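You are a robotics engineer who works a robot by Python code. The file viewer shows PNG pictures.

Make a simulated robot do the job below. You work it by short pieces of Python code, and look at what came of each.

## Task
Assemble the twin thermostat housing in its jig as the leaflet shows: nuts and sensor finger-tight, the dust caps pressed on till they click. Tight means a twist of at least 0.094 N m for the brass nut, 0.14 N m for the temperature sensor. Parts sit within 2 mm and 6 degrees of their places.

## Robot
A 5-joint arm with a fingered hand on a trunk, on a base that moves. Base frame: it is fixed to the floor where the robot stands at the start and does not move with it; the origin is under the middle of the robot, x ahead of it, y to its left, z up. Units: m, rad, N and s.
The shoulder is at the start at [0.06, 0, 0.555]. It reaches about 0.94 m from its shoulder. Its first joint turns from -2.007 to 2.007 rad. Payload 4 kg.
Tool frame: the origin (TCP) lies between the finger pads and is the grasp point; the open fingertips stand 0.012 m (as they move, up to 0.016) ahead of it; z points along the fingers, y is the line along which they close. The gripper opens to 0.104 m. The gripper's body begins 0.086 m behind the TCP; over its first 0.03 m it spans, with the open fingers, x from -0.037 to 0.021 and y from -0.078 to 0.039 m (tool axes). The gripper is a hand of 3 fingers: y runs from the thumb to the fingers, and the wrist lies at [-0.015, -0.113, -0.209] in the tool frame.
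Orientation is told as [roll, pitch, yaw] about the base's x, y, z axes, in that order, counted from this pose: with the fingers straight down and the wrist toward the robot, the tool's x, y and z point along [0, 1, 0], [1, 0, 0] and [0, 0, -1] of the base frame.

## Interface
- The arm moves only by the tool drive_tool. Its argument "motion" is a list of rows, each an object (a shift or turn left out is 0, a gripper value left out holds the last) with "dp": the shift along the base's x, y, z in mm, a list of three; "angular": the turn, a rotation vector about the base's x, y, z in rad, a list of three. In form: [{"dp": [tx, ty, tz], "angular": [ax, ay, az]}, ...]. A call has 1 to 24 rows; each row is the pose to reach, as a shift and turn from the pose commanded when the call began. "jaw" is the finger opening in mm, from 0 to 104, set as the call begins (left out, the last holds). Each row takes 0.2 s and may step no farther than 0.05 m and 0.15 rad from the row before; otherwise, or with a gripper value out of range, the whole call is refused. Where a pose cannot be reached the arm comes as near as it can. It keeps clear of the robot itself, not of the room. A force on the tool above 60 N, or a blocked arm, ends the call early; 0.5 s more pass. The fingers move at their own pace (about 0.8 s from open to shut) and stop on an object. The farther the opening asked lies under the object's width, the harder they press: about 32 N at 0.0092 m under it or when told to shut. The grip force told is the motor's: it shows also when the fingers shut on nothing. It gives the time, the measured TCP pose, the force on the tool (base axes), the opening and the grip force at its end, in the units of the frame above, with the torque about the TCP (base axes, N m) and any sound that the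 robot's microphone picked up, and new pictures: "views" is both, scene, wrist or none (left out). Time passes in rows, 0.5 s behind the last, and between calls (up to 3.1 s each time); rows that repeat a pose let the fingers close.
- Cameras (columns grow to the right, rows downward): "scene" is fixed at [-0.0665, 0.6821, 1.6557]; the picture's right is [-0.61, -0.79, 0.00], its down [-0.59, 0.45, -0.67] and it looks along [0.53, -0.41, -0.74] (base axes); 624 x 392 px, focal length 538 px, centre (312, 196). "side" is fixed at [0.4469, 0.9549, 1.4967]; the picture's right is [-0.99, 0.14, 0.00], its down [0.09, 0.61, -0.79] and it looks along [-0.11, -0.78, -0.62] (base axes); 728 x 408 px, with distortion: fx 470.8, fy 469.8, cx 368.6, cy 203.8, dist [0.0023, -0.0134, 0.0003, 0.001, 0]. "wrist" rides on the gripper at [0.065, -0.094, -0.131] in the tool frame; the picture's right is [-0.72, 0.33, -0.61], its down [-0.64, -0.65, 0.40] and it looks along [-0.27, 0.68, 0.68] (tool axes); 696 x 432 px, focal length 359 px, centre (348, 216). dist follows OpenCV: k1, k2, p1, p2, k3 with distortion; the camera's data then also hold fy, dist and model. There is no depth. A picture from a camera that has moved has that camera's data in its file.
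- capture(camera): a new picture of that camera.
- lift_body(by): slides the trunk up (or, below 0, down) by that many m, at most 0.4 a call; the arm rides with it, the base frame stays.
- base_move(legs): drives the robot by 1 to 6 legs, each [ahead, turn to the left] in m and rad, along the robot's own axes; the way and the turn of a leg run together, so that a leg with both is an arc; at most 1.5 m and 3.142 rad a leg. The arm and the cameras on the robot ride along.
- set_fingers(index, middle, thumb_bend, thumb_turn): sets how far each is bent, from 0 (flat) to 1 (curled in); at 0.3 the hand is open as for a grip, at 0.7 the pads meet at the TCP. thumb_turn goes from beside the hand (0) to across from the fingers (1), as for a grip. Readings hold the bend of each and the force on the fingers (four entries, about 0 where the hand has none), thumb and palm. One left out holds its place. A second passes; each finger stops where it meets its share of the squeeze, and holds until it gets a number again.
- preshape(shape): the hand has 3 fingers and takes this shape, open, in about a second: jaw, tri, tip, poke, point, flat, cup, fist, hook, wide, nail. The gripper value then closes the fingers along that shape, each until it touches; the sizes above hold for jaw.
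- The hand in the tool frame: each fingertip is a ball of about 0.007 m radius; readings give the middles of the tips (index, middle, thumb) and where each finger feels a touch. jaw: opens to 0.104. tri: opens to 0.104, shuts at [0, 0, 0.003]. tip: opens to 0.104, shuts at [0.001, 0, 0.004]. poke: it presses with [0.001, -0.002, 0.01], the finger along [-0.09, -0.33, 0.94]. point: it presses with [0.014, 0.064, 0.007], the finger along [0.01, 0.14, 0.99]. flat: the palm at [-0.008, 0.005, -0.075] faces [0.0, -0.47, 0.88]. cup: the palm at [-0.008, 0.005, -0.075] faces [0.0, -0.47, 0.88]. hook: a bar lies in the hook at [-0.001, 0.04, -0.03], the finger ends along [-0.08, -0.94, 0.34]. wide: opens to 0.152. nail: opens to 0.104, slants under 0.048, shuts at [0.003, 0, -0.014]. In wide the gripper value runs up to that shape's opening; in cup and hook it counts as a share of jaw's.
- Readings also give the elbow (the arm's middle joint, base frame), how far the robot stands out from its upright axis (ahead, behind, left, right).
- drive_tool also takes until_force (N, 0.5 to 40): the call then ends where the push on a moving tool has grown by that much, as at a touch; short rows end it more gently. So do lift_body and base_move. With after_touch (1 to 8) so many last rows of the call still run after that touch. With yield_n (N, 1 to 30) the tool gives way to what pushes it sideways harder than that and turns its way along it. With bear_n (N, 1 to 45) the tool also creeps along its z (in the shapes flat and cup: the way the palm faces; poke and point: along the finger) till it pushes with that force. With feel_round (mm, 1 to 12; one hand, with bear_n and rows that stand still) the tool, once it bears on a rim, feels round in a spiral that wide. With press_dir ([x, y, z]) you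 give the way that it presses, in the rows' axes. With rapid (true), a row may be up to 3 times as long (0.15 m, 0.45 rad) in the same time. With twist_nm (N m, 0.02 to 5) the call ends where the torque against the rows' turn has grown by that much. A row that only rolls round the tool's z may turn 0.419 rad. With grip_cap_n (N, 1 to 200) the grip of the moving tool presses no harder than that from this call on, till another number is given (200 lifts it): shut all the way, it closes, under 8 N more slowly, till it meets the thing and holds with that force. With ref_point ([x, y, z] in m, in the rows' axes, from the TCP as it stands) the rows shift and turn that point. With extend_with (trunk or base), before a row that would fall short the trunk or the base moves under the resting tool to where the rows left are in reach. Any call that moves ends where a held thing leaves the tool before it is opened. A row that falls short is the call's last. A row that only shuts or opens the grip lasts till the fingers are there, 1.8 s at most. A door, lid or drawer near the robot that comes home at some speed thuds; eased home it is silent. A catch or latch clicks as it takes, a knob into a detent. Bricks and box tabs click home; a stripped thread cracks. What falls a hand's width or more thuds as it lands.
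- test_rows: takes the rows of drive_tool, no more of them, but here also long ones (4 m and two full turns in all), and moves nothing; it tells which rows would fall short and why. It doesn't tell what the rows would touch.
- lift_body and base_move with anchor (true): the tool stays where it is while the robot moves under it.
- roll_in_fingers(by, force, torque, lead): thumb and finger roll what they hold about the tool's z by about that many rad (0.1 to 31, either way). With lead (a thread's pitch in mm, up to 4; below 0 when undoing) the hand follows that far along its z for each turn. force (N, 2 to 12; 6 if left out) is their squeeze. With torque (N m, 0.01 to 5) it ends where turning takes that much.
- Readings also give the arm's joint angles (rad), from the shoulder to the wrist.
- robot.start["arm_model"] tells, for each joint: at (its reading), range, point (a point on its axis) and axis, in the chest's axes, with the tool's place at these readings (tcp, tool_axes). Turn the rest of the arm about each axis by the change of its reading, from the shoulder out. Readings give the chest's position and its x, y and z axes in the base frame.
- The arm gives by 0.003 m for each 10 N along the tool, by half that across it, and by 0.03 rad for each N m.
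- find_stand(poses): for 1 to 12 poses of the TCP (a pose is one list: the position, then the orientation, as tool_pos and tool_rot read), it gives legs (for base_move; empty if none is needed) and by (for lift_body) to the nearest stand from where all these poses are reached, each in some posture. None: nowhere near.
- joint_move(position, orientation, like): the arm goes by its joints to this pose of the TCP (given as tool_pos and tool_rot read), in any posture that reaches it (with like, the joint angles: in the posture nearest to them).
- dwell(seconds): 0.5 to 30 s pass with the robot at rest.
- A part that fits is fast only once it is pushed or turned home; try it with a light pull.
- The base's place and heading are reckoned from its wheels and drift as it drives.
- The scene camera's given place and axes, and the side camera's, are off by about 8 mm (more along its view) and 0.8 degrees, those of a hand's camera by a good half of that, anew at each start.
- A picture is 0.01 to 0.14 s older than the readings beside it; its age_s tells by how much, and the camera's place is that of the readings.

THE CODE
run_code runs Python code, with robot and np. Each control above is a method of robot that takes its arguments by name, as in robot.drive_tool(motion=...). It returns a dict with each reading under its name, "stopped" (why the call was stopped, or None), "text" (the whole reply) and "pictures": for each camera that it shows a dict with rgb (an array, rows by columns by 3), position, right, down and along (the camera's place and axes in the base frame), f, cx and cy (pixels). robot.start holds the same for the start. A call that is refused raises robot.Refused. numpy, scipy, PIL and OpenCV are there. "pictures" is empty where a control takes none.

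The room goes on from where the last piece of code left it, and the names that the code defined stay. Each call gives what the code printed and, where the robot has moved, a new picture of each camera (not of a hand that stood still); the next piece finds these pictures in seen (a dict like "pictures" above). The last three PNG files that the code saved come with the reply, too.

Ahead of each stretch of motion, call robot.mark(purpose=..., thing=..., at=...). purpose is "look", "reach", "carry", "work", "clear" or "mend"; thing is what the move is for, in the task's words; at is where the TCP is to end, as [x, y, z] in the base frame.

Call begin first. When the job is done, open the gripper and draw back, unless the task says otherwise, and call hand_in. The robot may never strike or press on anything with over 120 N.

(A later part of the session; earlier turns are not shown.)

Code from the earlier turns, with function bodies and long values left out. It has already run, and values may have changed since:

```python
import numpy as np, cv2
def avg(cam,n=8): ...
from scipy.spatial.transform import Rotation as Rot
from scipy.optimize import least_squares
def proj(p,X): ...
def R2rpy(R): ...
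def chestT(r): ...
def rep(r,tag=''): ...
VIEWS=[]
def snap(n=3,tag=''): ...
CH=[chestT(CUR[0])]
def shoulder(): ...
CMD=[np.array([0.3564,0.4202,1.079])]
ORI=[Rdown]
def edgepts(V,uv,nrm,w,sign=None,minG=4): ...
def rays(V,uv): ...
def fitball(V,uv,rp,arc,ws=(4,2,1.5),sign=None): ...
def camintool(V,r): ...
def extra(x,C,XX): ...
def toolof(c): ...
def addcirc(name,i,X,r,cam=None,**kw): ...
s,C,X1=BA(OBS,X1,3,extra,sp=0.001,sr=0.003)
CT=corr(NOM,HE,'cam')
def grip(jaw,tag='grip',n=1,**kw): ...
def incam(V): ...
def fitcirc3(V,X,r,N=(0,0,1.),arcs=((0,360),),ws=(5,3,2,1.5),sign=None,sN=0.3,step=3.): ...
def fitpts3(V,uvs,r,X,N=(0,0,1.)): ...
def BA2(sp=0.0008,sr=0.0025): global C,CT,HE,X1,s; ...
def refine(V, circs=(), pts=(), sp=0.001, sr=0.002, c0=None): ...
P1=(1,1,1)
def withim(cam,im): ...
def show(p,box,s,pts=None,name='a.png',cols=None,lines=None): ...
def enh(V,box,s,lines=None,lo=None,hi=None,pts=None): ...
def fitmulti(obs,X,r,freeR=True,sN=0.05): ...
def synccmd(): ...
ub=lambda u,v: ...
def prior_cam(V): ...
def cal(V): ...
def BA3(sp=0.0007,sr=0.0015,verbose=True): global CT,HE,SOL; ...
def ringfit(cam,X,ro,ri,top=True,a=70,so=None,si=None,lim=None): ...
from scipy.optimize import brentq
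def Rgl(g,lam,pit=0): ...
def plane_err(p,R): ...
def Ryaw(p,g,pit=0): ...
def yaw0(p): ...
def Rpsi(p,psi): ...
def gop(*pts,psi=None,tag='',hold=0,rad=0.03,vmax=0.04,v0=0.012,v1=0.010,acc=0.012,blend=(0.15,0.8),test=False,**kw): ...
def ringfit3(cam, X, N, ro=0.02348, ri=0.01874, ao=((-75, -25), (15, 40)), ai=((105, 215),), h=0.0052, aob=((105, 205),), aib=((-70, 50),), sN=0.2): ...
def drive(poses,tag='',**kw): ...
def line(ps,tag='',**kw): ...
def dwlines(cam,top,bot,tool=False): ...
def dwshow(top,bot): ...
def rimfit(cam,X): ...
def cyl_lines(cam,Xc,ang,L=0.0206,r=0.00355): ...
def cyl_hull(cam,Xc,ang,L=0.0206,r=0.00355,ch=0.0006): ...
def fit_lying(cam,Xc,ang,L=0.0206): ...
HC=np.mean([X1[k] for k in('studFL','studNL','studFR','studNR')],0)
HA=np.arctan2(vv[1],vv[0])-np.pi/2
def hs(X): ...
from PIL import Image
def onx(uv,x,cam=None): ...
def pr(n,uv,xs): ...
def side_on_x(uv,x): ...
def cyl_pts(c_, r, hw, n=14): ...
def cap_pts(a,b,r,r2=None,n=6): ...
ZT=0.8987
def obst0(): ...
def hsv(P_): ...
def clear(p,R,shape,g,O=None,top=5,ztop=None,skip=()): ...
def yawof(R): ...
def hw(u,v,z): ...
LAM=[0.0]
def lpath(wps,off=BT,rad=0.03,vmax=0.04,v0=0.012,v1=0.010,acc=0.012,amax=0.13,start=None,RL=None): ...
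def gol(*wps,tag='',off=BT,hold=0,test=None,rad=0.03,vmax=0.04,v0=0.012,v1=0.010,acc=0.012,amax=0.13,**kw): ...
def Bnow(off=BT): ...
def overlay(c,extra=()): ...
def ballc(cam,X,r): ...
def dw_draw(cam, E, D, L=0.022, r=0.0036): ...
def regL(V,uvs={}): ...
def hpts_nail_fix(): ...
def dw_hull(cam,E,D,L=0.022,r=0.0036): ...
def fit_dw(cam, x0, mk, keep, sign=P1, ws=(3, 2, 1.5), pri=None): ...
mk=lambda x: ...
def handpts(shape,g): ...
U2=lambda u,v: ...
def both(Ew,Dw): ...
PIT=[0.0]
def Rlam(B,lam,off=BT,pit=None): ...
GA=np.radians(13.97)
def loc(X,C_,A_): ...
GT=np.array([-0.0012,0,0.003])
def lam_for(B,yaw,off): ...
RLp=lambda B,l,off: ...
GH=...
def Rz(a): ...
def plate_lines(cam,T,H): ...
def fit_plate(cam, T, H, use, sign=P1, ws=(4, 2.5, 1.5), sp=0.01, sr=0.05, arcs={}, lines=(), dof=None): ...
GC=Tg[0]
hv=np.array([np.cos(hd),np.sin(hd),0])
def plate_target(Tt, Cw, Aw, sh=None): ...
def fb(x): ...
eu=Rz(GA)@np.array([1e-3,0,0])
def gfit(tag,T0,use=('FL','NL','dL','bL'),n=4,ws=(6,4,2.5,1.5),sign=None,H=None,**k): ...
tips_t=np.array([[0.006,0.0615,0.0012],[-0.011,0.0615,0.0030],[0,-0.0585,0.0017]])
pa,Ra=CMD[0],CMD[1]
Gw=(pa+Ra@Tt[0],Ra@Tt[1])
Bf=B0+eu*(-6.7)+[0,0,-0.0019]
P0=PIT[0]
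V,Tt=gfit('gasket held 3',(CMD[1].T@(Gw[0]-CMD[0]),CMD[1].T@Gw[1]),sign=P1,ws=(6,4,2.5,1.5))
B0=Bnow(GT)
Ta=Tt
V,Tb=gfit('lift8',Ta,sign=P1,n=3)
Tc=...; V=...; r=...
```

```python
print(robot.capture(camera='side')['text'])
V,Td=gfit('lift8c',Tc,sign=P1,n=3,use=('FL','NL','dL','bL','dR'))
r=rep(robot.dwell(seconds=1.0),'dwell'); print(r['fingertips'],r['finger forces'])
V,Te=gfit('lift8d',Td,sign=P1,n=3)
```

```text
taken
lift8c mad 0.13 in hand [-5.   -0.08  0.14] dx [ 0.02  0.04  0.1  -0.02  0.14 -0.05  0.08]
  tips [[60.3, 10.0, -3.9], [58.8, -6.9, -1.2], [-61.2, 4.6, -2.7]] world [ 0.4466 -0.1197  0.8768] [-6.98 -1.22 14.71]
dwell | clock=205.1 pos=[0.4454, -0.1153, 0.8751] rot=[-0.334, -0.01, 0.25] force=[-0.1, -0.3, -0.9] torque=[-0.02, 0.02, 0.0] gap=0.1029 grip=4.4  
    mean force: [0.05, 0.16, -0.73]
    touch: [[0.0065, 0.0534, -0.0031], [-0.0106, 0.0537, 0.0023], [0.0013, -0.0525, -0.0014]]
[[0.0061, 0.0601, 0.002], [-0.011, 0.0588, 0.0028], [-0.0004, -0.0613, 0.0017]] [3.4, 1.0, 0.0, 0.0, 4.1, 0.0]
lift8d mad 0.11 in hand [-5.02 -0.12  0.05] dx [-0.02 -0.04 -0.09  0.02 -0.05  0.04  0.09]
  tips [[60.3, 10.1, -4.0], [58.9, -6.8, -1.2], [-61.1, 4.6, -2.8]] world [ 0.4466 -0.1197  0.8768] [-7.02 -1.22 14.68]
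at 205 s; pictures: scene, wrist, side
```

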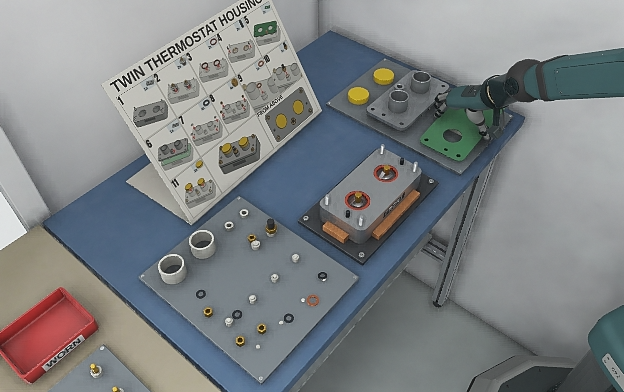

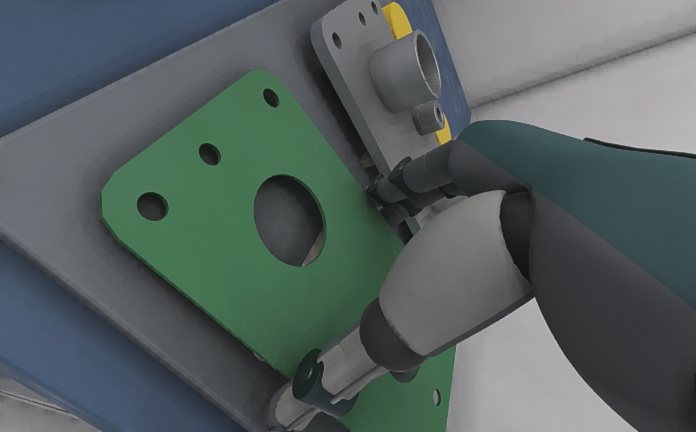

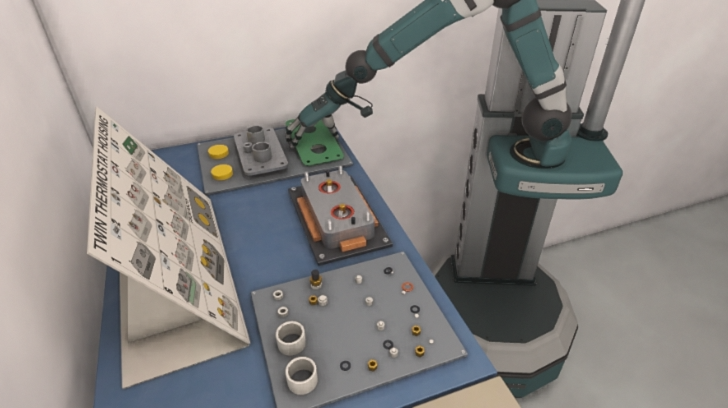

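```python
Tt=Te
def level(Tt,Cw):
    # lean and pitch that make the held plate level with its centre at Cw
    so=least_squares(lambda x:(Rlam(Cw,x[0],Tt[0],x[1])[1]@Tt[1])[:2,2]*10,[LAM[0],PIT[0]]); return so.x
C0=Bnow(Tt[0]); C1=np.r_[C0[:2],0.941]; l1,p1=level(Tt,C1); print(np.degrees([l1,p1]))
n=10; ks=[(1-np.cos(np.pi*(i+1)/n))/2 for i in range(n)]; l0,p0=LAM[0],PIT[0]
poses=[Rlam(C0+(C1-C0)*k,l0+(l1-l0)*k,Tt[0],p0+(p1-p0)*k) for k in ks]; LAM[0],PIT[0]=l1,p1
r=drive(poses,'lift gasket'); print(r['fingertips'],r['finger forces'])
V,Tt=gfit('gasket up',Tt,sign=None,n=4)
Image.fromarray(show(V,(40,40,480,432),3,name=None,lines=plate_lines(CT,Tt,GH))).save('a.png')
s=brentq(lambda s:plate_target(Tt,np.r_[HC[:2],0.92],HA,shoulder()+hv*s)[2],0.0,0.5); print('drive',s)
```

```text
[12.0427 -0.1969]
lift gasket | clock=207.4 pos=[0.4472, -0.1159, 0.939] rot=[-0.215, -0.004, 0.108] force=[0.5, 0.4, -0.3] torque=[0.0, 0.02, 0.0] gap=0.1043 grip=4.9  
    touch: [[0.007, 0.0526, -0.0031], [-0.0115, 0.053, 0.0028], [0.0006, -0.0525, -0.003]]
    joints allow a turn about the tool's z of: [0.0, 0.0]
[[0.0061, 0.0601, 0.002], [-0.011, 0.0588, 0.0028], [0.001, -0.061, 0.001]] [3.6, 1.1, 0.0, 0.0, 4.6, 0.1]
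gasket up mad 0.16 in hand [-4.67  0.63  0.54] dx [ 0.35  0.75  0.49  0.08 -0.68  0.55  0.1 ]
  tips [[59.5, 10.2, -3.4], [58.2, -6.7, -0.8], [-61.6, 5.5, -1.8]] world [ 0.4485 -0.1203  0.9394] [-0.63 -0.1   6.2 ]
drive 0.21765699246825157
at 207 s; pictures: scene, wrist, side, a.png
```

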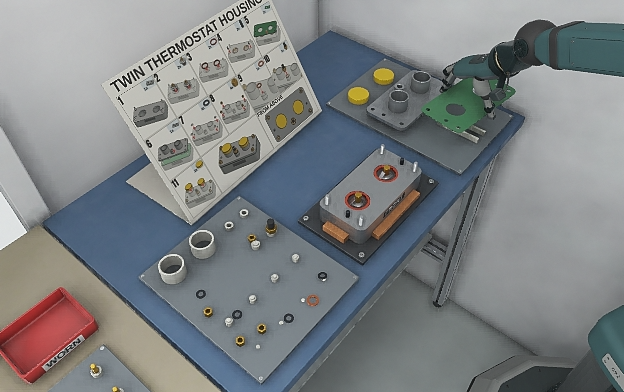

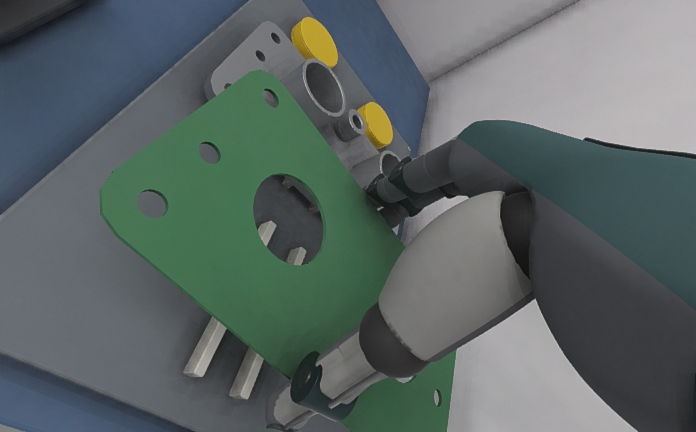

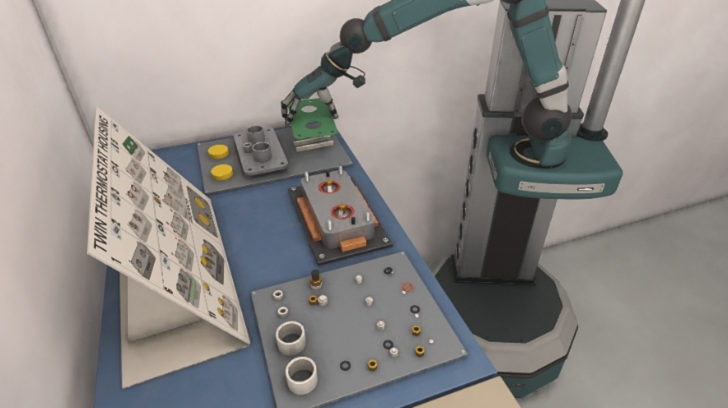

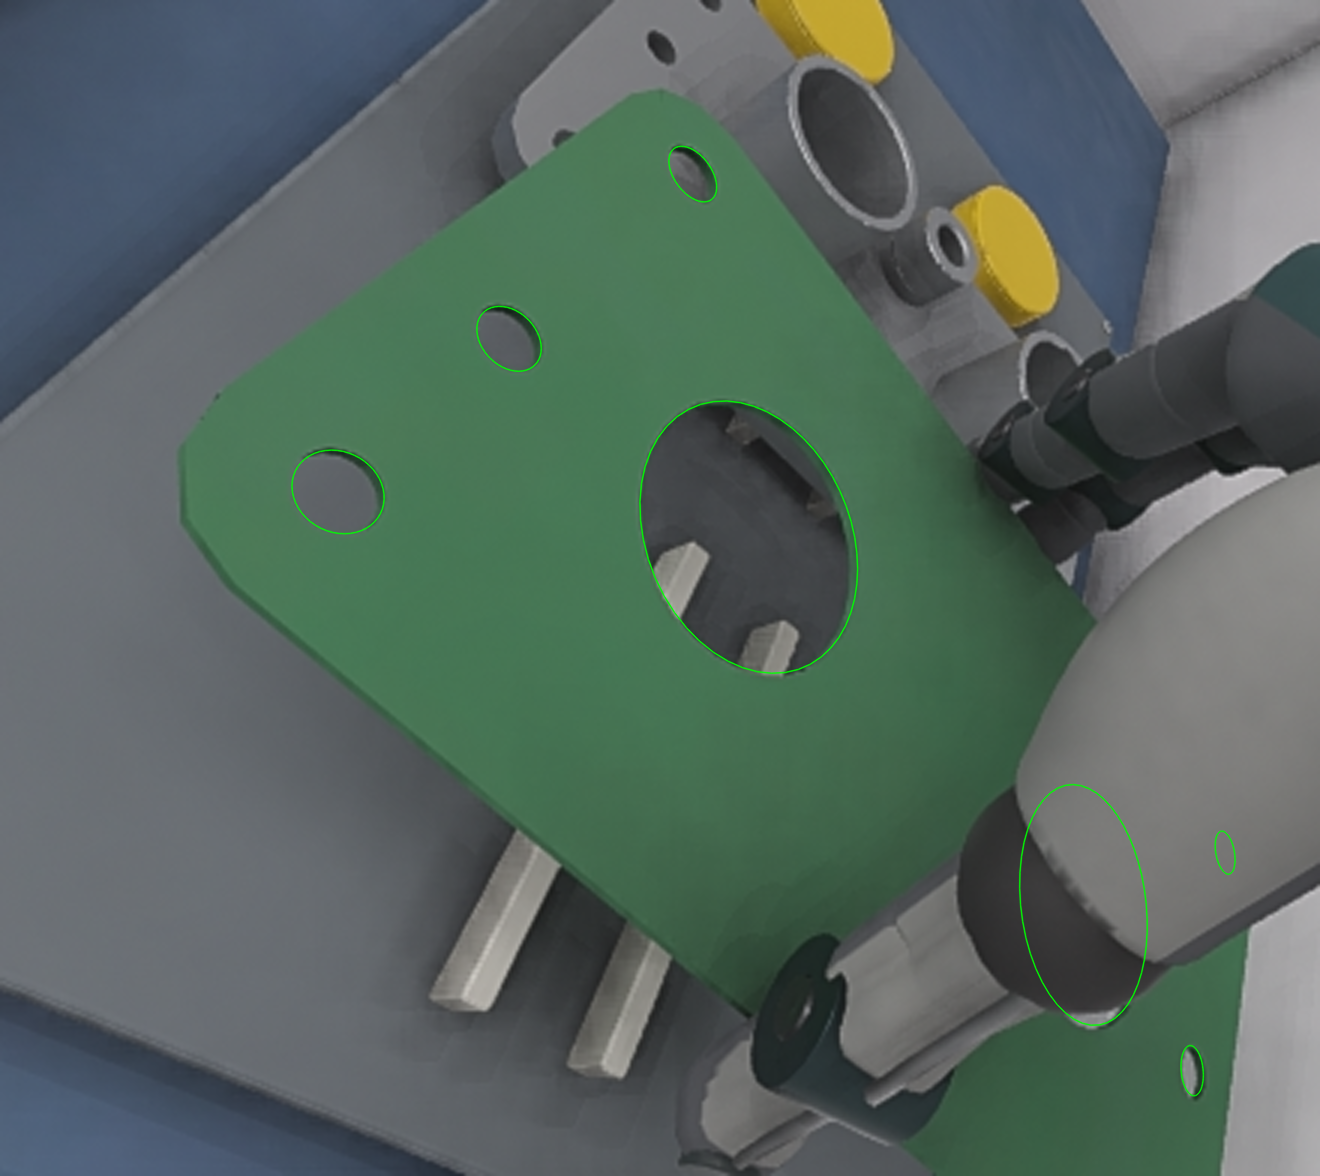

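```python
def after_base(r):
    CH[0]=chestT(r); CMD[0]=np.array(r['tool_pos']); CMD[1]=ORI[0](CMD[0]); CMD[0]=synccmd(); CMD[1]=ORI[0](CMD[0])
    print(r['robot x, y, heading'],'shoulder',shoulder(),'cmd',CMD[0],R2rpy(CMD[1]))
r=rep(robot.base_move(legs=[[0.21,0.0]]),'base fwd'); after_base(r); print(r['fingertips'],r['finger forces'])
GN=(-1,1.6,-0.6)
V,Tt=gfit('gasket ride',Tt,sign=GN,n=4,ws=(4,2.5,1.5),use=('FL','NL','dL','bL','dR'))
print('off plane',np.degrees(plate_target(Tt,np.r_[HC[:2],0.92],HA)[2]))
c=cal(V)
Image.fromarray(show(V,(0,0,480,432),3,name=None,lines=plate_lines(CT,Tt,GH)+overlay(c))).save('a.png')
```

```text
base fwd | clock=209.2 pos=[0.4813, 0.087, 0.9387] rot=[-0.215, -0.004, 0.108] force=[0.5, -0.5, -0.2] torque=[-0.01, 0.04, 0.0] gap=0.103 grip=4.7  
    touch: [[0.0072, 0.053, -0.0018], [-0.0118, 0.053, 0.0032], [0.0008, -0.0523, -0.0021]]
[-0.1081, 0.1222, 1.399] shoulder [-0.0956  0.1826  0.9538] cmd [0.4805 0.0872 0.9392] [-0.2102 -0.0034  0.1005]
[[0.0061, 0.0601, 0.002], [-0.011, 0.0588, 0.0028], [0.0002, -0.0611, 0.001]] [3.4, 1.0, 0.0, 0.1, 4.2, 0.0]
gasket ride mad 0.3 in hand [-4.72 -0.38  0.61] dx [-0.06 -1.01  0.07  0.24  0.13 -0.75 -0.2 ]
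  tips [[60.6, 9.8, -3.1], [59.1, -7.1, -0.5], [-60.7, 5.2, -1.8]] world [0.4807 0.0823 0.9393] [-0.59  0.15  6.57]
off plane -2.3054078184475086
at 209 s; pictures: scene, wrist, side, a.png
```

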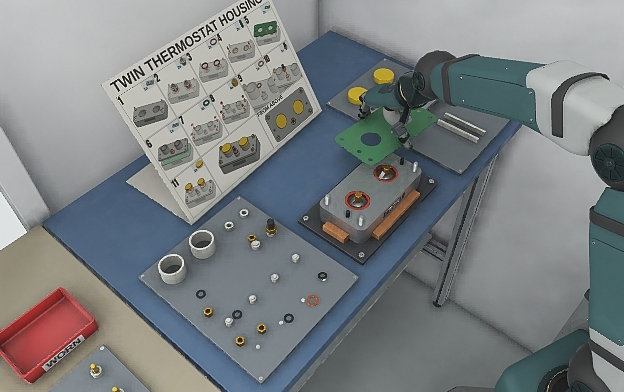

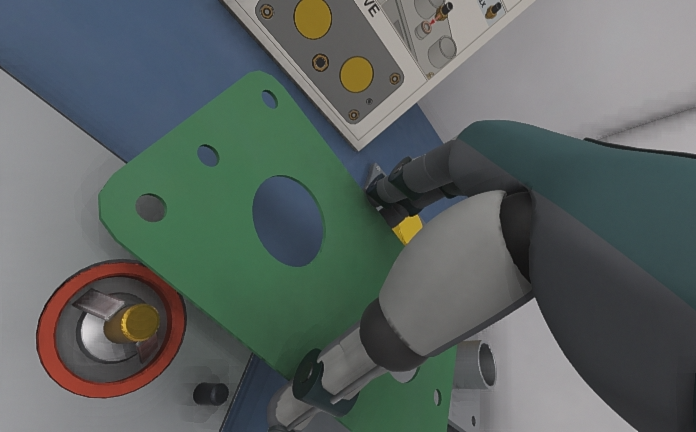

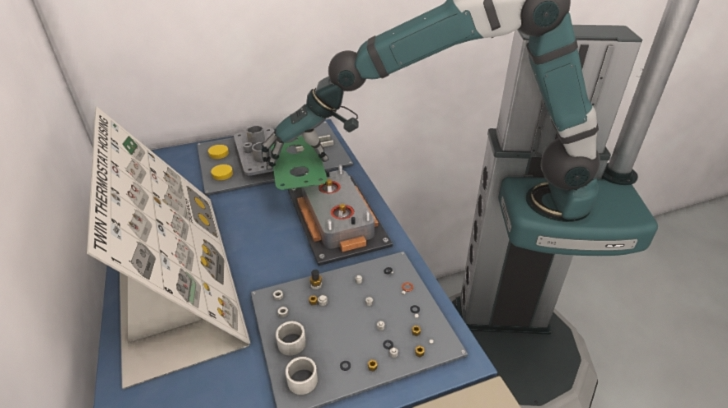

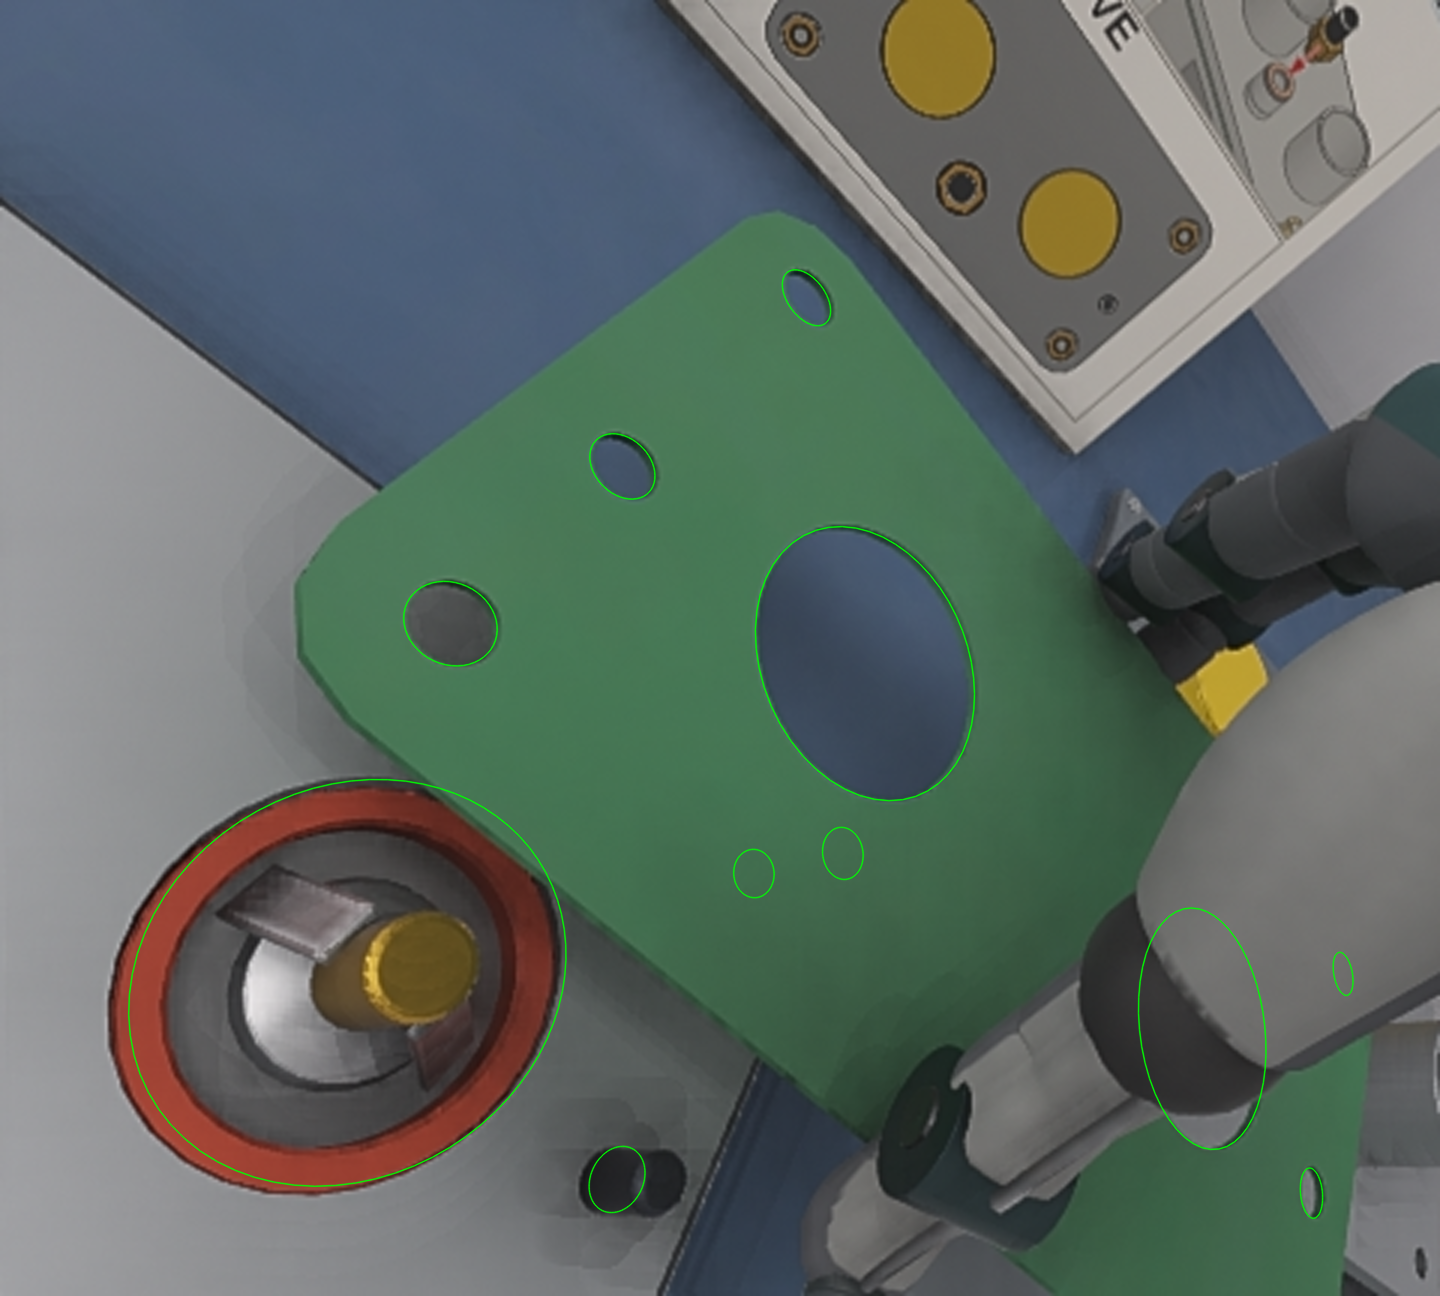

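```python
def fit_plate2(cam,T,H,use,near,far,ws=(3,2,1.5),sp=0.005,sr=0.05,edges=(),mask=None,thick=0.0):
    # holes: near-side arcs by `near` sign, far-side arcs (wall visible) by `far` sign; edges: ((u0,v0),(u1,v1),z,sign), outward normal to the right of the run
    x=np.zeros(7); mk=lambda x:(T[0]+x[:3]*1e-3,Rot.from_rotvec(x[3:6]*1e-2).as_matrix()@T[1]); sp=np.ones(3)*sp; sr=np.ones(3)*sr
    for w_ in ws:
        t,R=mk(x); Es=[]; Ls=[]; o=R.T@(cam['position']-t)*1e3
        for k in use:
            h=H[k]; z=h[3] if len(h)>3 else 0; a0=np.arctan2(h[1]-o[1],h[0]-o[0]); st=4. if h[2]>8 else 8.
            for arc,sg in (((-70,70),far),((100,260),near)):
                if sg is False: continue
                a=a0+np.radians(np.arange(*arc,st)); cp=lambda a:proj(cam,t+(np.c_[h[0]+h[2]*np.cos(a),h[1]+h[2]*np.sin(a),0*a+z]*1e-3)@R.T); uv=cp(a); tg=cp(a+.01)-uv; n=np.c_[tg[:,1],-tg[:,0]]; n/=np.linalg.norm(n,axis=1)[:,None]
                n*=np.sign(((uv-proj(cam,t+R@np.array([h[0],h[1],z])*1e-3))*n).sum(1))[:,None]
                m=np.ones(len(uv),bool) if mask is None else mask(uv)
                if m.sum()<2: continue
                E,ok=edgepts(cam,uv[m],n[m],w_,sg)
                if ok.sum(): Es.append((h,z,E[ok],rays(cam,E[ok])))
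        for p0,p1,z,sg in edges:
            p0=np.array(p0,float); p1=np.array(p1,float); d=(p1-p0)/np.linalg.norm(p1-p0); nn=np.array([d[1],-d[0]]); S=p0+(p1-p0)*np.linspace(0,1,30)[:,None]
            pj=lambda S:proj(cam,t+(np.c_[S,np.full(len(S),z)]*1e-3)@R.T); uv=pj(S); tg=pj(S+d*.1)-uv; n=np.c_[tg[:,1],-tg[:,0]]; n/=np.linalg.norm(n,axis=1)[:,None]; n*=np.sign(((uv-pj(S+nn))*n).sum(1))[:,None]
            m=np.ones(len(uv),bool) if mask is None else mask(uv)
            if m.sum()<2: continue
            E,ok=edgepts(cam,uv[m],n[m],w_,sg)
            if ok.sum(): Ls.append((p0,nn,z,E[ok],rays(cam,E[ok])))
        def f(x):
            t,R=mk(x); res=[x[:3]*1e-3/sp,x[3:6]*1e-2/sr,[x[6]/0.15]]; o=R.T@(cam['position']-t)
            for h,z,E,D in Es:
                d=D@R; s=(z*1e-3-o[2])/d[:,2]; Q=(o+d*s[:,None])*1e3; res.append((np.hypot(Q[:,0]-h[0],Q[:,1]-h[1])-h[2]-x[6])/(s*1e3/359*0.5))
            for p0,nn,z,E,D in Ls:
                d=D@R; s=(z*1e-3-o[2])/d[:,2]; Q=(o+d*s[:,None])*1e3; res.append(((Q[:,:2]-p0)@nn+x[6])/(s*1e3/359*0.5))
            return np.concatenate(res)
        so=least_squares(f,x,loss='soft_l1'); x=so.x
    return mk(x),np.vstack([e[2] for e in Es]+[l[3] for l in Ls]),np.median(abs(so.fun[7:]))*0.5,x
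# calibrate the outer edges on the view where the gasket lay on the tray
Vq=[v for v in VIEWS if v['tag']=='over gasket'][-1]; cq=cal(Vq); Tq,_,_,_=fit_plate(cq,(GC,Rz(GA)),GH,('FL','NL','dL','FR','bL','bR'))
for nm,(p0,p1) in dict(left=((35,101.3),(-35,101.3)),far=((53,-60),(53,85))).items():
    p0=np.array(p0,float);p1=np.array(p1,float);S=p0+(p1-p0)*np.linspace(0,1,30)[:,None]; d=(p1-p0)/np.linalg.norm(p1-p0); nn=np.array([d[1],-d[0]])
    pj=lambda S:proj(cq,Tq[0]+(np.c_[S,0*S[:,0]]*1e-3)@Tq[1].T); uv=pj(S); n=pj(S-nn)-uv; n/=np.linalg.norm(n,axis=1)[:,None]; E,ok=edgepts(cq,uv,n,3,GN); D=rays(cq,E[ok])@Tq[1]; o=Tq[1].T@(cq['position']-Tq[0]); Q=(o+D*(-o[2]/D[:,2])[:,None])*1e3; print(nm,Q[[0,len(Q)//2,-1]].round(2),np.median(Q,0))
GE=[((35,101.3),(-35,101.3),0,GN),((53,15),(53,85),0,GN)]
V=snap(8,'gasket ride 2'); V['ch']=CH[0]
for ed in ((),GE):
    T2,Ee,mad,x=fit_plate2(incam(V),Tt,GH,('FL','NL','dL','bL','dR'),GN,P1,edges=ed); print(mad,(T2[0]*1e3).round(2),Rot.from_matrix(CMD[1]@T2[1]).as_rotvec(degrees=True).round(2),np.degrees(plate_target(T2,np.r_[HC[:2],0.92],HA)[2]))
```

```text
left [[ 35.   101.56   0.  ]
 [ -1.21 101.6    0.  ]
 [-35.   101.61   0.  ]] [ -0.     101.5992   0.    ]
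far [[ 52.77 -60.     0.  ]
 [ 52.74  15.     0.  ]
 [ 52.7   85.     0.  ]] [52.7493 12.5     0.    ]
0.08785517255390204 [-4.99 -0.02  0.59] [-0.39 -0.17  6.18] -2.285118098178663
0.15573673586223968 [-4.89 -0.32  0.26] [-0.24  0.16  6.26] -2.522354962917595
at 209 s; pictures: none, as the robot has not moved
```

```python
GE=[((35,101.6),(-35,101.6),0,GN),((52.75,15),(52.75,85),0,GN)]
Tt,Ee,mad,x=fit_plate2(incam(V),T2,GH,('FL','NL','dL','bL','dR'),GN,P1,edges=GE); print(mad,Tt[0]*1e3)
def plate_pose(Tt,Cw,Aw,Rf=None):
    # reachable tool pose with the plate's centre at Cw, its yaw Aw and its width level; returns lean, pitch, tilt of its length
    Rf=Rf or Rlam
    def f(x):
        Rp=Rf(Cw,x[0],Tt[0],x[1])[1]@Tt[1]; a=np.arctan2(Rp[1,0],Rp[0,0])-Aw; return [np.sin(a)*10,Rp[2,0]*10]
    so=least_squares(f,[LAM[0],PIT[0]]); Rp=Rf(Cw,so.x[0],Tt[0],so.x[1])[1]@Tt[1]; return so.x[0],so.x[1],np.degrees(np.arcsin(Rp[2,1]))
C1=np.r_[HC[:2],0.932]; l1,p1,tl=plate_pose(Tt,C1,HA); print(np.degrees([l1,p1]),'left end up by deg',tl)
C0=Bnow(Tt[0]); n=10; ks=[(1-np.cos(np.pi*(i+1)/n))/2 for i in range(n)]; l0,p0=LAM[0],PIT[0]
poses=[Rlam(np.r_[(C0+(C1-C0)*k)[:2],C0[2]+(C1[2]-C0[2])*k**4],l0+(l1-l0)*k,Tt[0],p0+(p1-p0)*k) for k in ks]
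O=obst0()+[('dwL',X1['dhL'][:2],0.0038,0.9125)]
print([clear(p,R,'jaw',106,O=O,top=1)[0] for p,R in poses])
LAM[0],PIT[0]=l1,p1
r=drive(poses,'gasket over'); print(r['fingertips'],r['finger forces'])
V=snap(8,'gasket over'); V['ch']=CH[0]; sd=avg('side',8); sc=avg('scene',8); c=cal(V)
Tt,Ee,mad,x=fit_plate2(incam(V),Tt,GH,('FL','NL','dL','bL','dR'),GN,P1,edges=GE); print(mad,Tt[0]*1e3,x)
Image.fromarray(show(V,(0,0,480,432),3,name=None,lines=overlay(c))).save('a.png')
```

```text
0.09591587851488761 [-4.9741 -0.0685  0.5301]
[10.3305 -0.033 ] left end up by deg 1.3399125508282625
[(17.0, 'ttip', 'dwR'), (16.4, 'ttip', 'dwR'), (14.5, 'ttip', 'studNR'), (18.6, 'ttip', 'studNR'), (27.0, 'ttip', 'knobR'), (27.8, 'ttip', 'top'), (26.2, 'ttip', 'top'), (24.2, 'ttip', 'top'), (22.7, 'ttip', 'top'), (22.2, 'ttip', 'top')]
gasket over | clock=211.7 pos=[0.4035, 0.1853, 0.9326] rot=[-0.183, 0.002, 0.235] force=[-0.6, -0.4, -0.7] torque=[0.03, -0.01, -0.02] gap=0.1029 grip=4.4  
    touch: [[0.0068, 0.0531, -0.002], [-0.0108, 0.0536, 0.0028], [0.001, -0.0521, -0.0007]]
    joints allow a turn about the tool's z of: [0.0, 0.0]
[[0.0061, 0.0601, 0.002], [-0.011, 0.0588, 0.0028], [0.0002, -0.0611, 0.001]] [3.2, 1.2, 0.0, 0.0, 4.2, 0.0]
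0.10566827517777463 [-4.9379 -0.0064  0.7793] [ 0.0362  0.0621  0.2492  0.0131 -0.8914 -0.0491  0.0918]
at 212 s; pictures: scene, wrist, side, a.png
```

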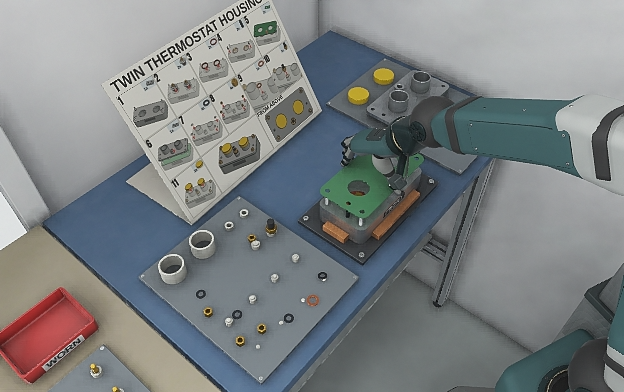

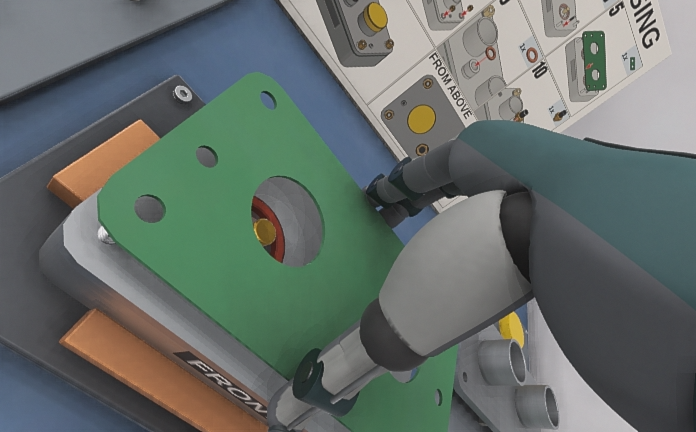

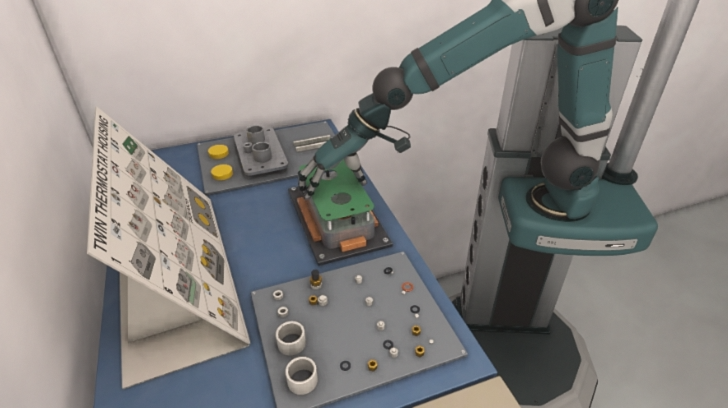

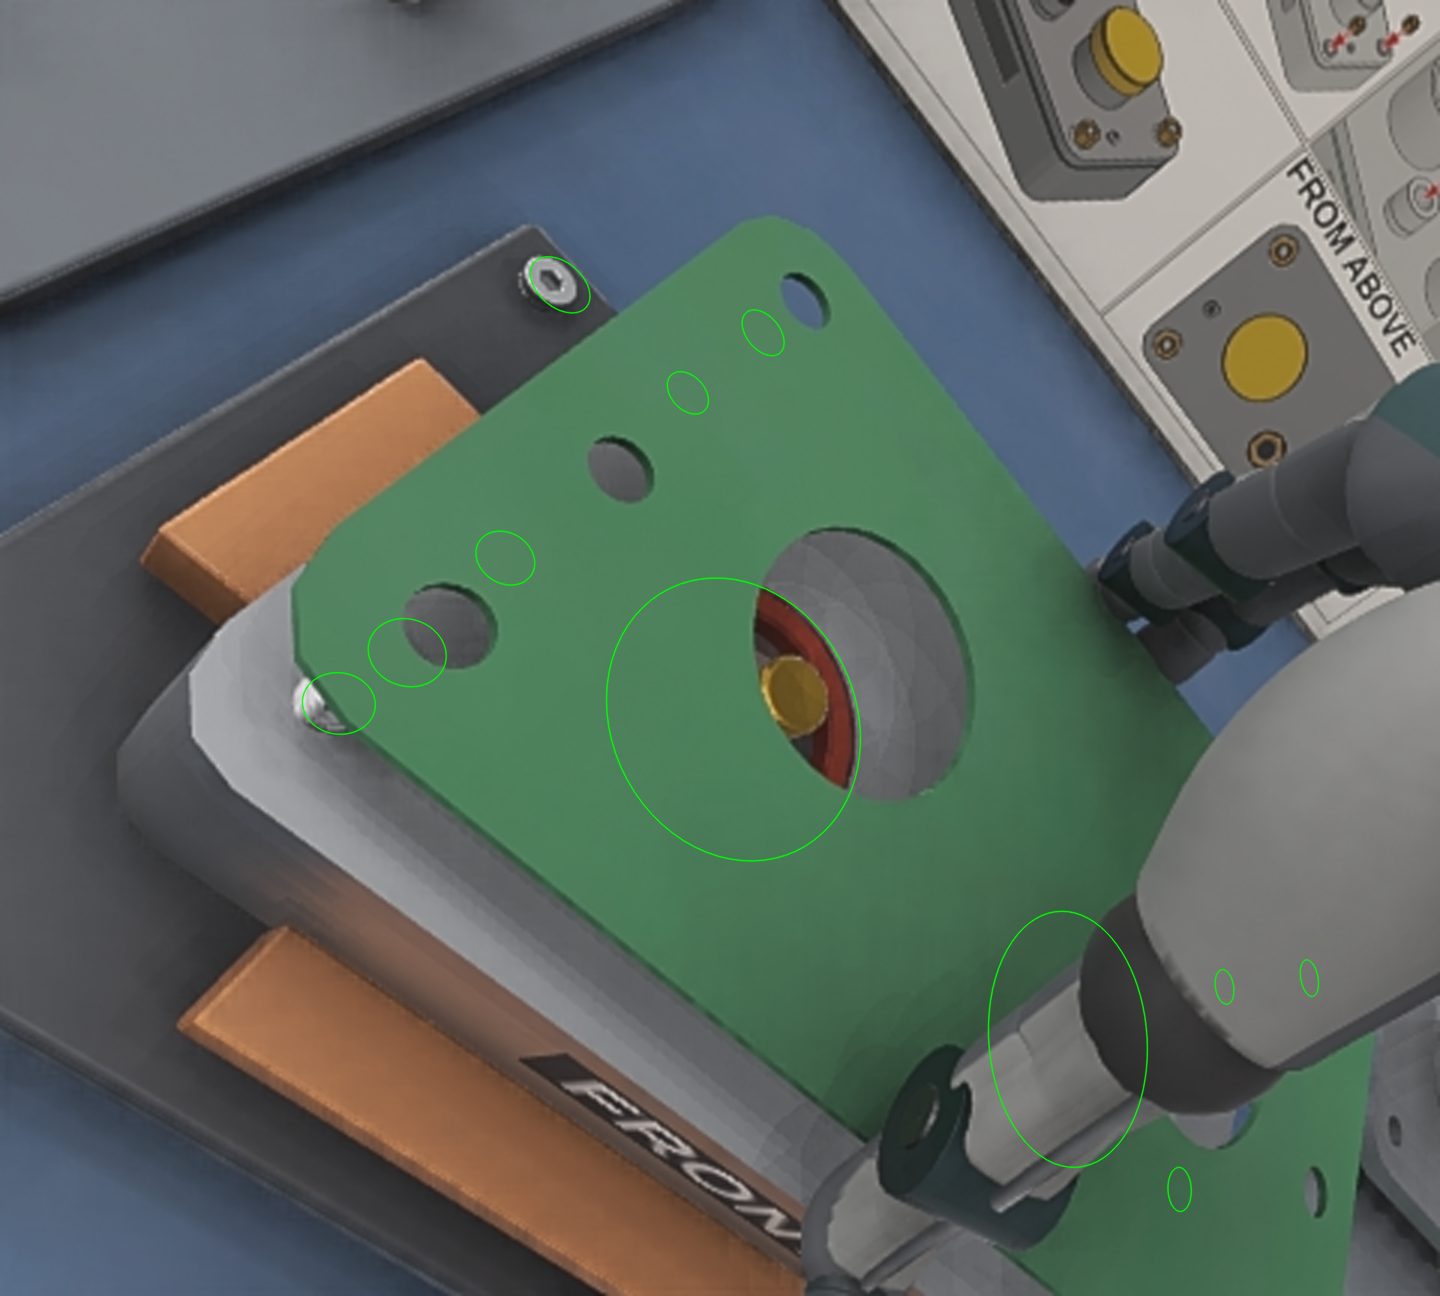

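```python
jl=hs(X1['jigFL']); jn=hs(X1['jigNL']); bl=hs(X1['boreL']); br=hs(X1['boreR']); print(jl,jn,bl,br,[hs(X1[k]) for k in('studFL','studNL','studFR','studNR','dhL','dhR')])
HH={'jF':(jl[0],jl[1],5.1,(X1['jigFL'][2]-ZT)*1e3),'jN':(jn[0],jn[1],5.1,(X1['jigNL'][2]-ZT)*1e3),'rL':(bl[0],bl[1],23.8),'rR':(br[0],br[1],23.8)}
TH=(np.r_[HC[:2],ZT],Rz(HA))
def hreg(V,mask=None,edges=None,use=('jF','rL'),ws=(6,4,2,1.5),sp=(0.003,0.003,0.0008),sr=(0.004,0.004,0.01)):
    c=cal(V); edges=edges or [((-52.75,85),(-52.75,10),0,P1),((-28,101.5),(-38,101.5),0,P1)]
    T,Ee,mad,x=fit_plate2(c,TH,HH,use,None,None,edges=edges,ws=ws,sp=sp,sr=sr,mask=mask); print('hreg',round(mad,2),x.round(2)); return c,T,Ee
gl=plate_lines(CT,Tt,{'b':(0,45.8,19.0)})[0].astype(np.float32)
out=proj(CT,Tt[0]+(np.array([[54,103,0],[54,-103,0],[-54.5,-103,-2],[-54.5,92,-2],[-44,103,0]])*1e-3)@Tt[1].T).astype(np.float32)
mask=lambda uv:np.array([(cv2.pointPolygonTest(out,(float(u),float(v)),False)<0) or cv2.pointPolygonTest(gl,(float(u),float(v)),False)>0 for u,v in uv])
c,Th,Ee=hreg(V,mask)
pa,Ra=toolof(c); Gw=(pa+Ra@Tt[0],Ra@Tt[1]); rel=(Th[1].T@(Gw[0]-Th[0]),Th[1].T@Gw[1])
print('gasket in housing frame',rel[0]*1e3,Rot.from_matrix(rel[1]).as_rotvec(degrees=True))
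for k in ('FL','NL','FR','NR'): print(k,((rel[0]+rel[1]@np.r_[GH[k][:2],0]*1e-3)*1e3-np.r_[GH[k][:2],0]).round(2))
HO={'s':(-38.8,87.6,3.9)}
Image.fromarray(show(V,(20,60,330,420),4,name=None,lines=plate_lines(c,Th,{**HH,**HO}),pts=Ee)).save('a.png')
Gt=(TH[0]+TH[1]@rel[0],TH[1]@rel[1]); sdc=withim('side',sd); scc_=withim('scene',sc)
Image.fromarray(np.hstack([enh(sdc,(300,165,385,240),8,lo=20,hi=220,lines=plate_lines(sdc,Gt,GH)+overlay(sdc)[:4]),enh(scc_,(315,145,420,220),8,lo=20,hi=220,lines=plate_lines(scc_,Gt,GH)+overlay(scc_)[:4])])).save('b.png')
```

```text
[ 66.7 117.3] [-65.3 117.9] [ 0.5 45.3] [  0.5 -46.6] [array([38.9, 87.7]), array([-38.9,  87.6]), array([ 38.7, -87.6]), array([-38.7, -87.7]), array([-8.6, 87.4]), array([ -8.5, -88.9])]
hreg 0.06 [-0.79  0.98  0.07  0.1   0.09  0.62  0.01]
gasket in housing frame [ 0.4075 -1.3026 33.0283] [ 0.6622  0.1099 -0.0854]
FL [ 0.54 -1.37 33.97]
NL [ 0.54 -1.25 34.12]
FR [ 0.28 -1.35 31.94]
NR [ 0.28 -1.24 32.09]
at 212 s; pictures: a.png, b.png
```

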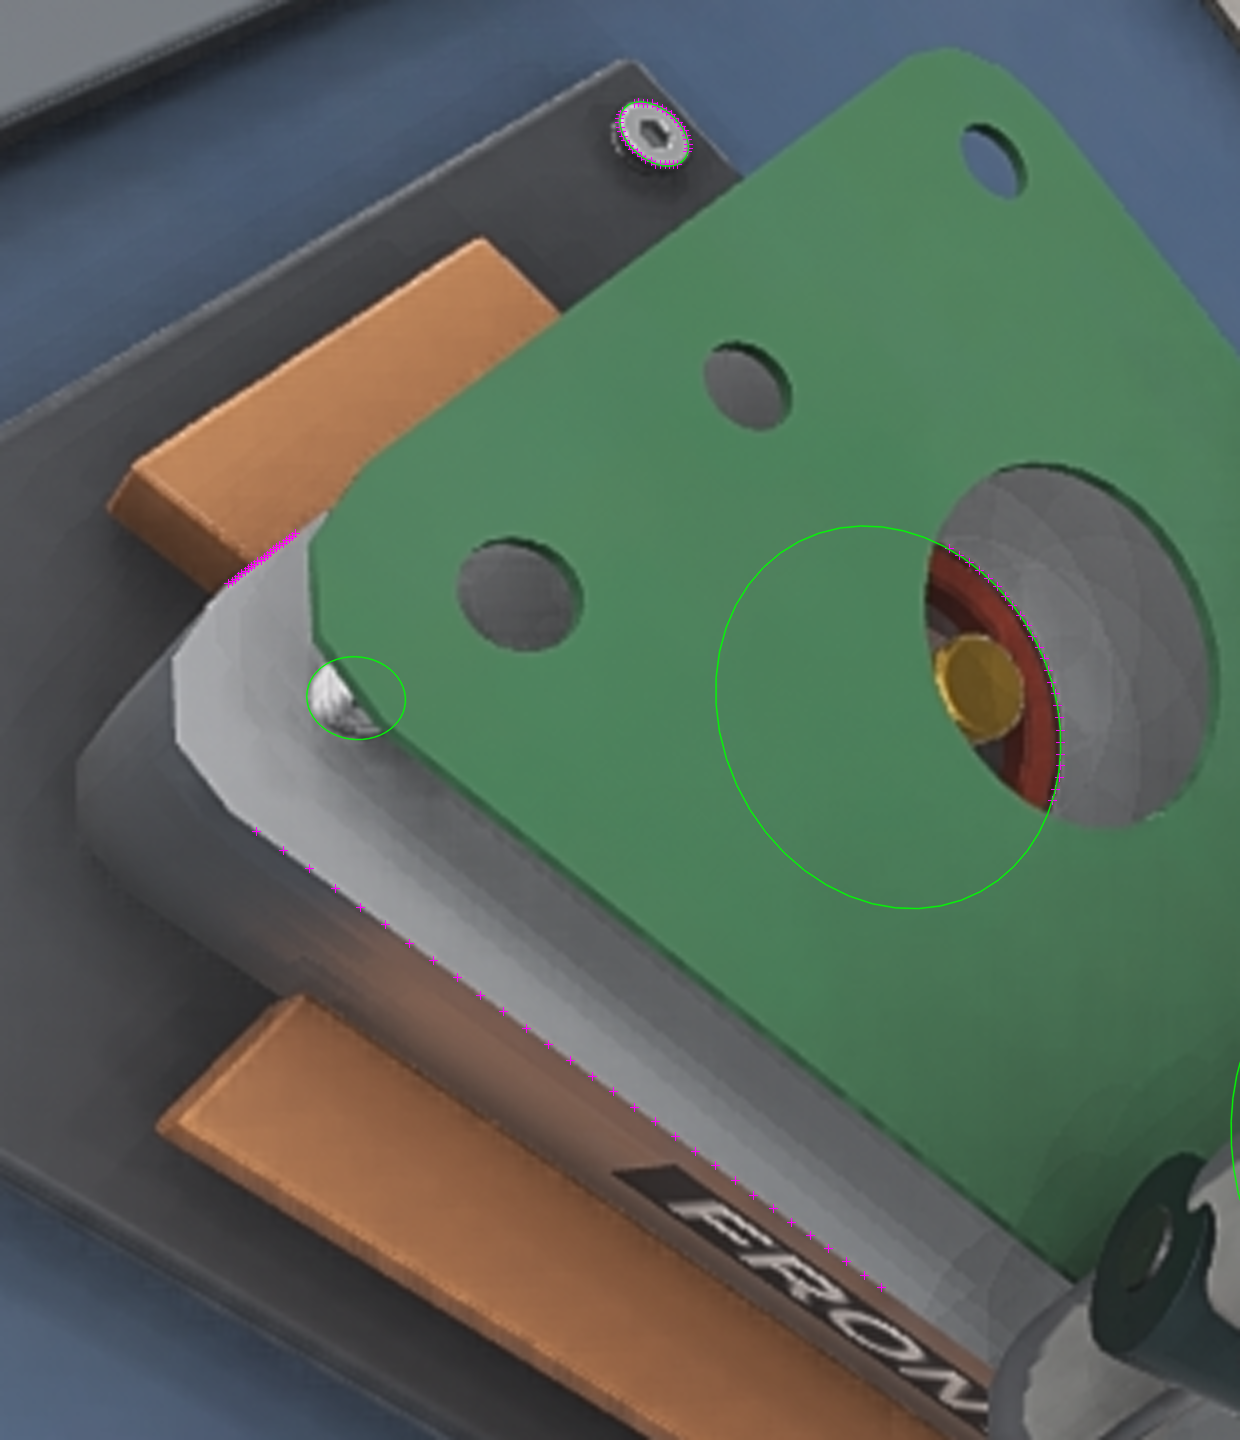

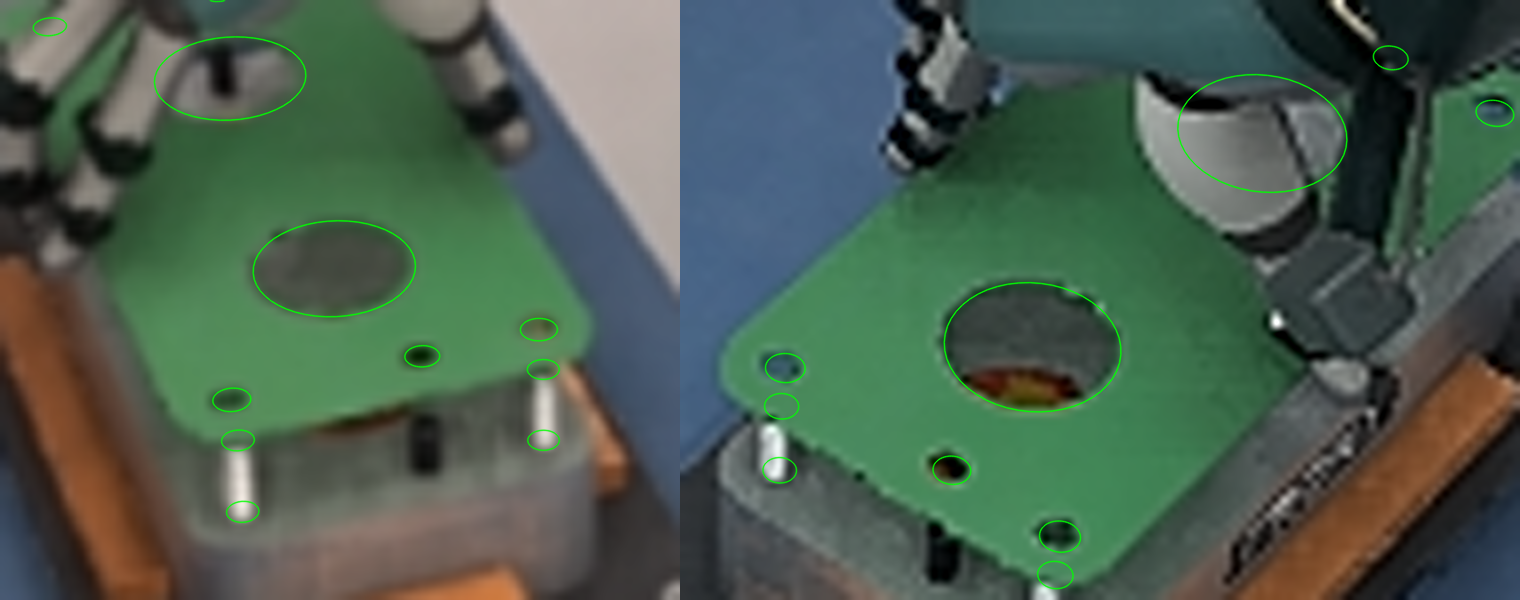

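```python
C0=Bnow(Tt[0]); d=Rz(HA)@np.array([-0.0004,0.0013,-0.0062])
r=drive([Rlam(C0+d*np.array([min(1,k*1.5)]*2+[k]),LAM[0],Tt[0]) for k in (0.25,0.6,0.88,1)],'gasket low'); print(r['fingertips'],r['finger forces'])
def gview(tag,mask=mask):
    global V,Tt,c,Th,rel
    V=snap(8,tag); V['ch']=CH[0]
    Tt,Ee,mad,x=fit_plate2(incam(V),Tt,GH,('FL','NL','dL','bL','dR'),GN,P1,edges=GE); print(round(mad,2),Tt[0]*1e3,x.round(2))
    c,Th,Ee=hreg(V,mask); pa,Ra=toolof(c); Gw=(pa+Ra@Tt[0],Ra@Tt[1]); rel=(Th[1].T@(Gw[0]-Th[0]),Th[1].T@Gw[1])
    print('gasket in housing frame',rel[0]*1e3,Rot.from_matrix(rel[1]).as_rotvec(degrees=True))
    for k in ('FL','NL','FR','NR'): print(k,((rel[0]+rel[1]@np.r_[GH[k][:2],0]*1e-3)*1e3-np.r_[GH[k][:2],0]).round(2),end=' ')
    ST={'a':(-38.8,87.6,2.8,22.5),'b':(38.8,87.6,2.8,22.5)}
    Image.fromarray(np.hstack([enh(V,(125,185,175,235),12,lo=20,hi=220,lines=plate_lines(c,Th,ST)),enh(V,(245,75,295,125),12,lo=20,hi=220,lines=plate_lines(c,Th,ST))])).save('a.png')
gview('gasket low')
```

```text
gasket low | clock=213.0 pos=[0.4022, 0.1873, 0.925] rot=[-0.183, -0.001, 0.237] force=[-0.9, 0.1, -0.6] torque=[-0.02, -0.01, 0.01] gap=0.1034 grip=4.3  
    touch: [[0.0067, 0.0518, -0.0023], [-0.0112, 0.0519, 0.0041], [0.0014, -0.0539, -0.0009]]
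    joints allow a turn about the tool's z of: [0.0, 0.0]
[[0.0061, 0.0601, 0.002], [-0.0113, 0.0575, 0.0038], [0.0011, -0.0614, -0.0002]] [3.1, 1.1, 0.0, 0.0, 4.0, 0.0]
0.1 [-4.5248 -0.1787  1.2186] [ 0.41 -0.17  0.44  0.18  2.94  0.73  0.09]
hreg 0.07 [-1.01  1.01  0.3   0.02  0.06  0.58 -0.  ]
gasket in housing frame [-0.0265  0.4397 25.8228] [ 2.3666 -0.0229 -0.42  ]
FL [ 0.61  0.08 29.45] NL [ 0.62  0.65 29.43] FR [-0.67  0.23 22.22] NR [-0.67  0.8  22.2 ]
at 213 s; pictures: scene, wrist, side, a.png
```

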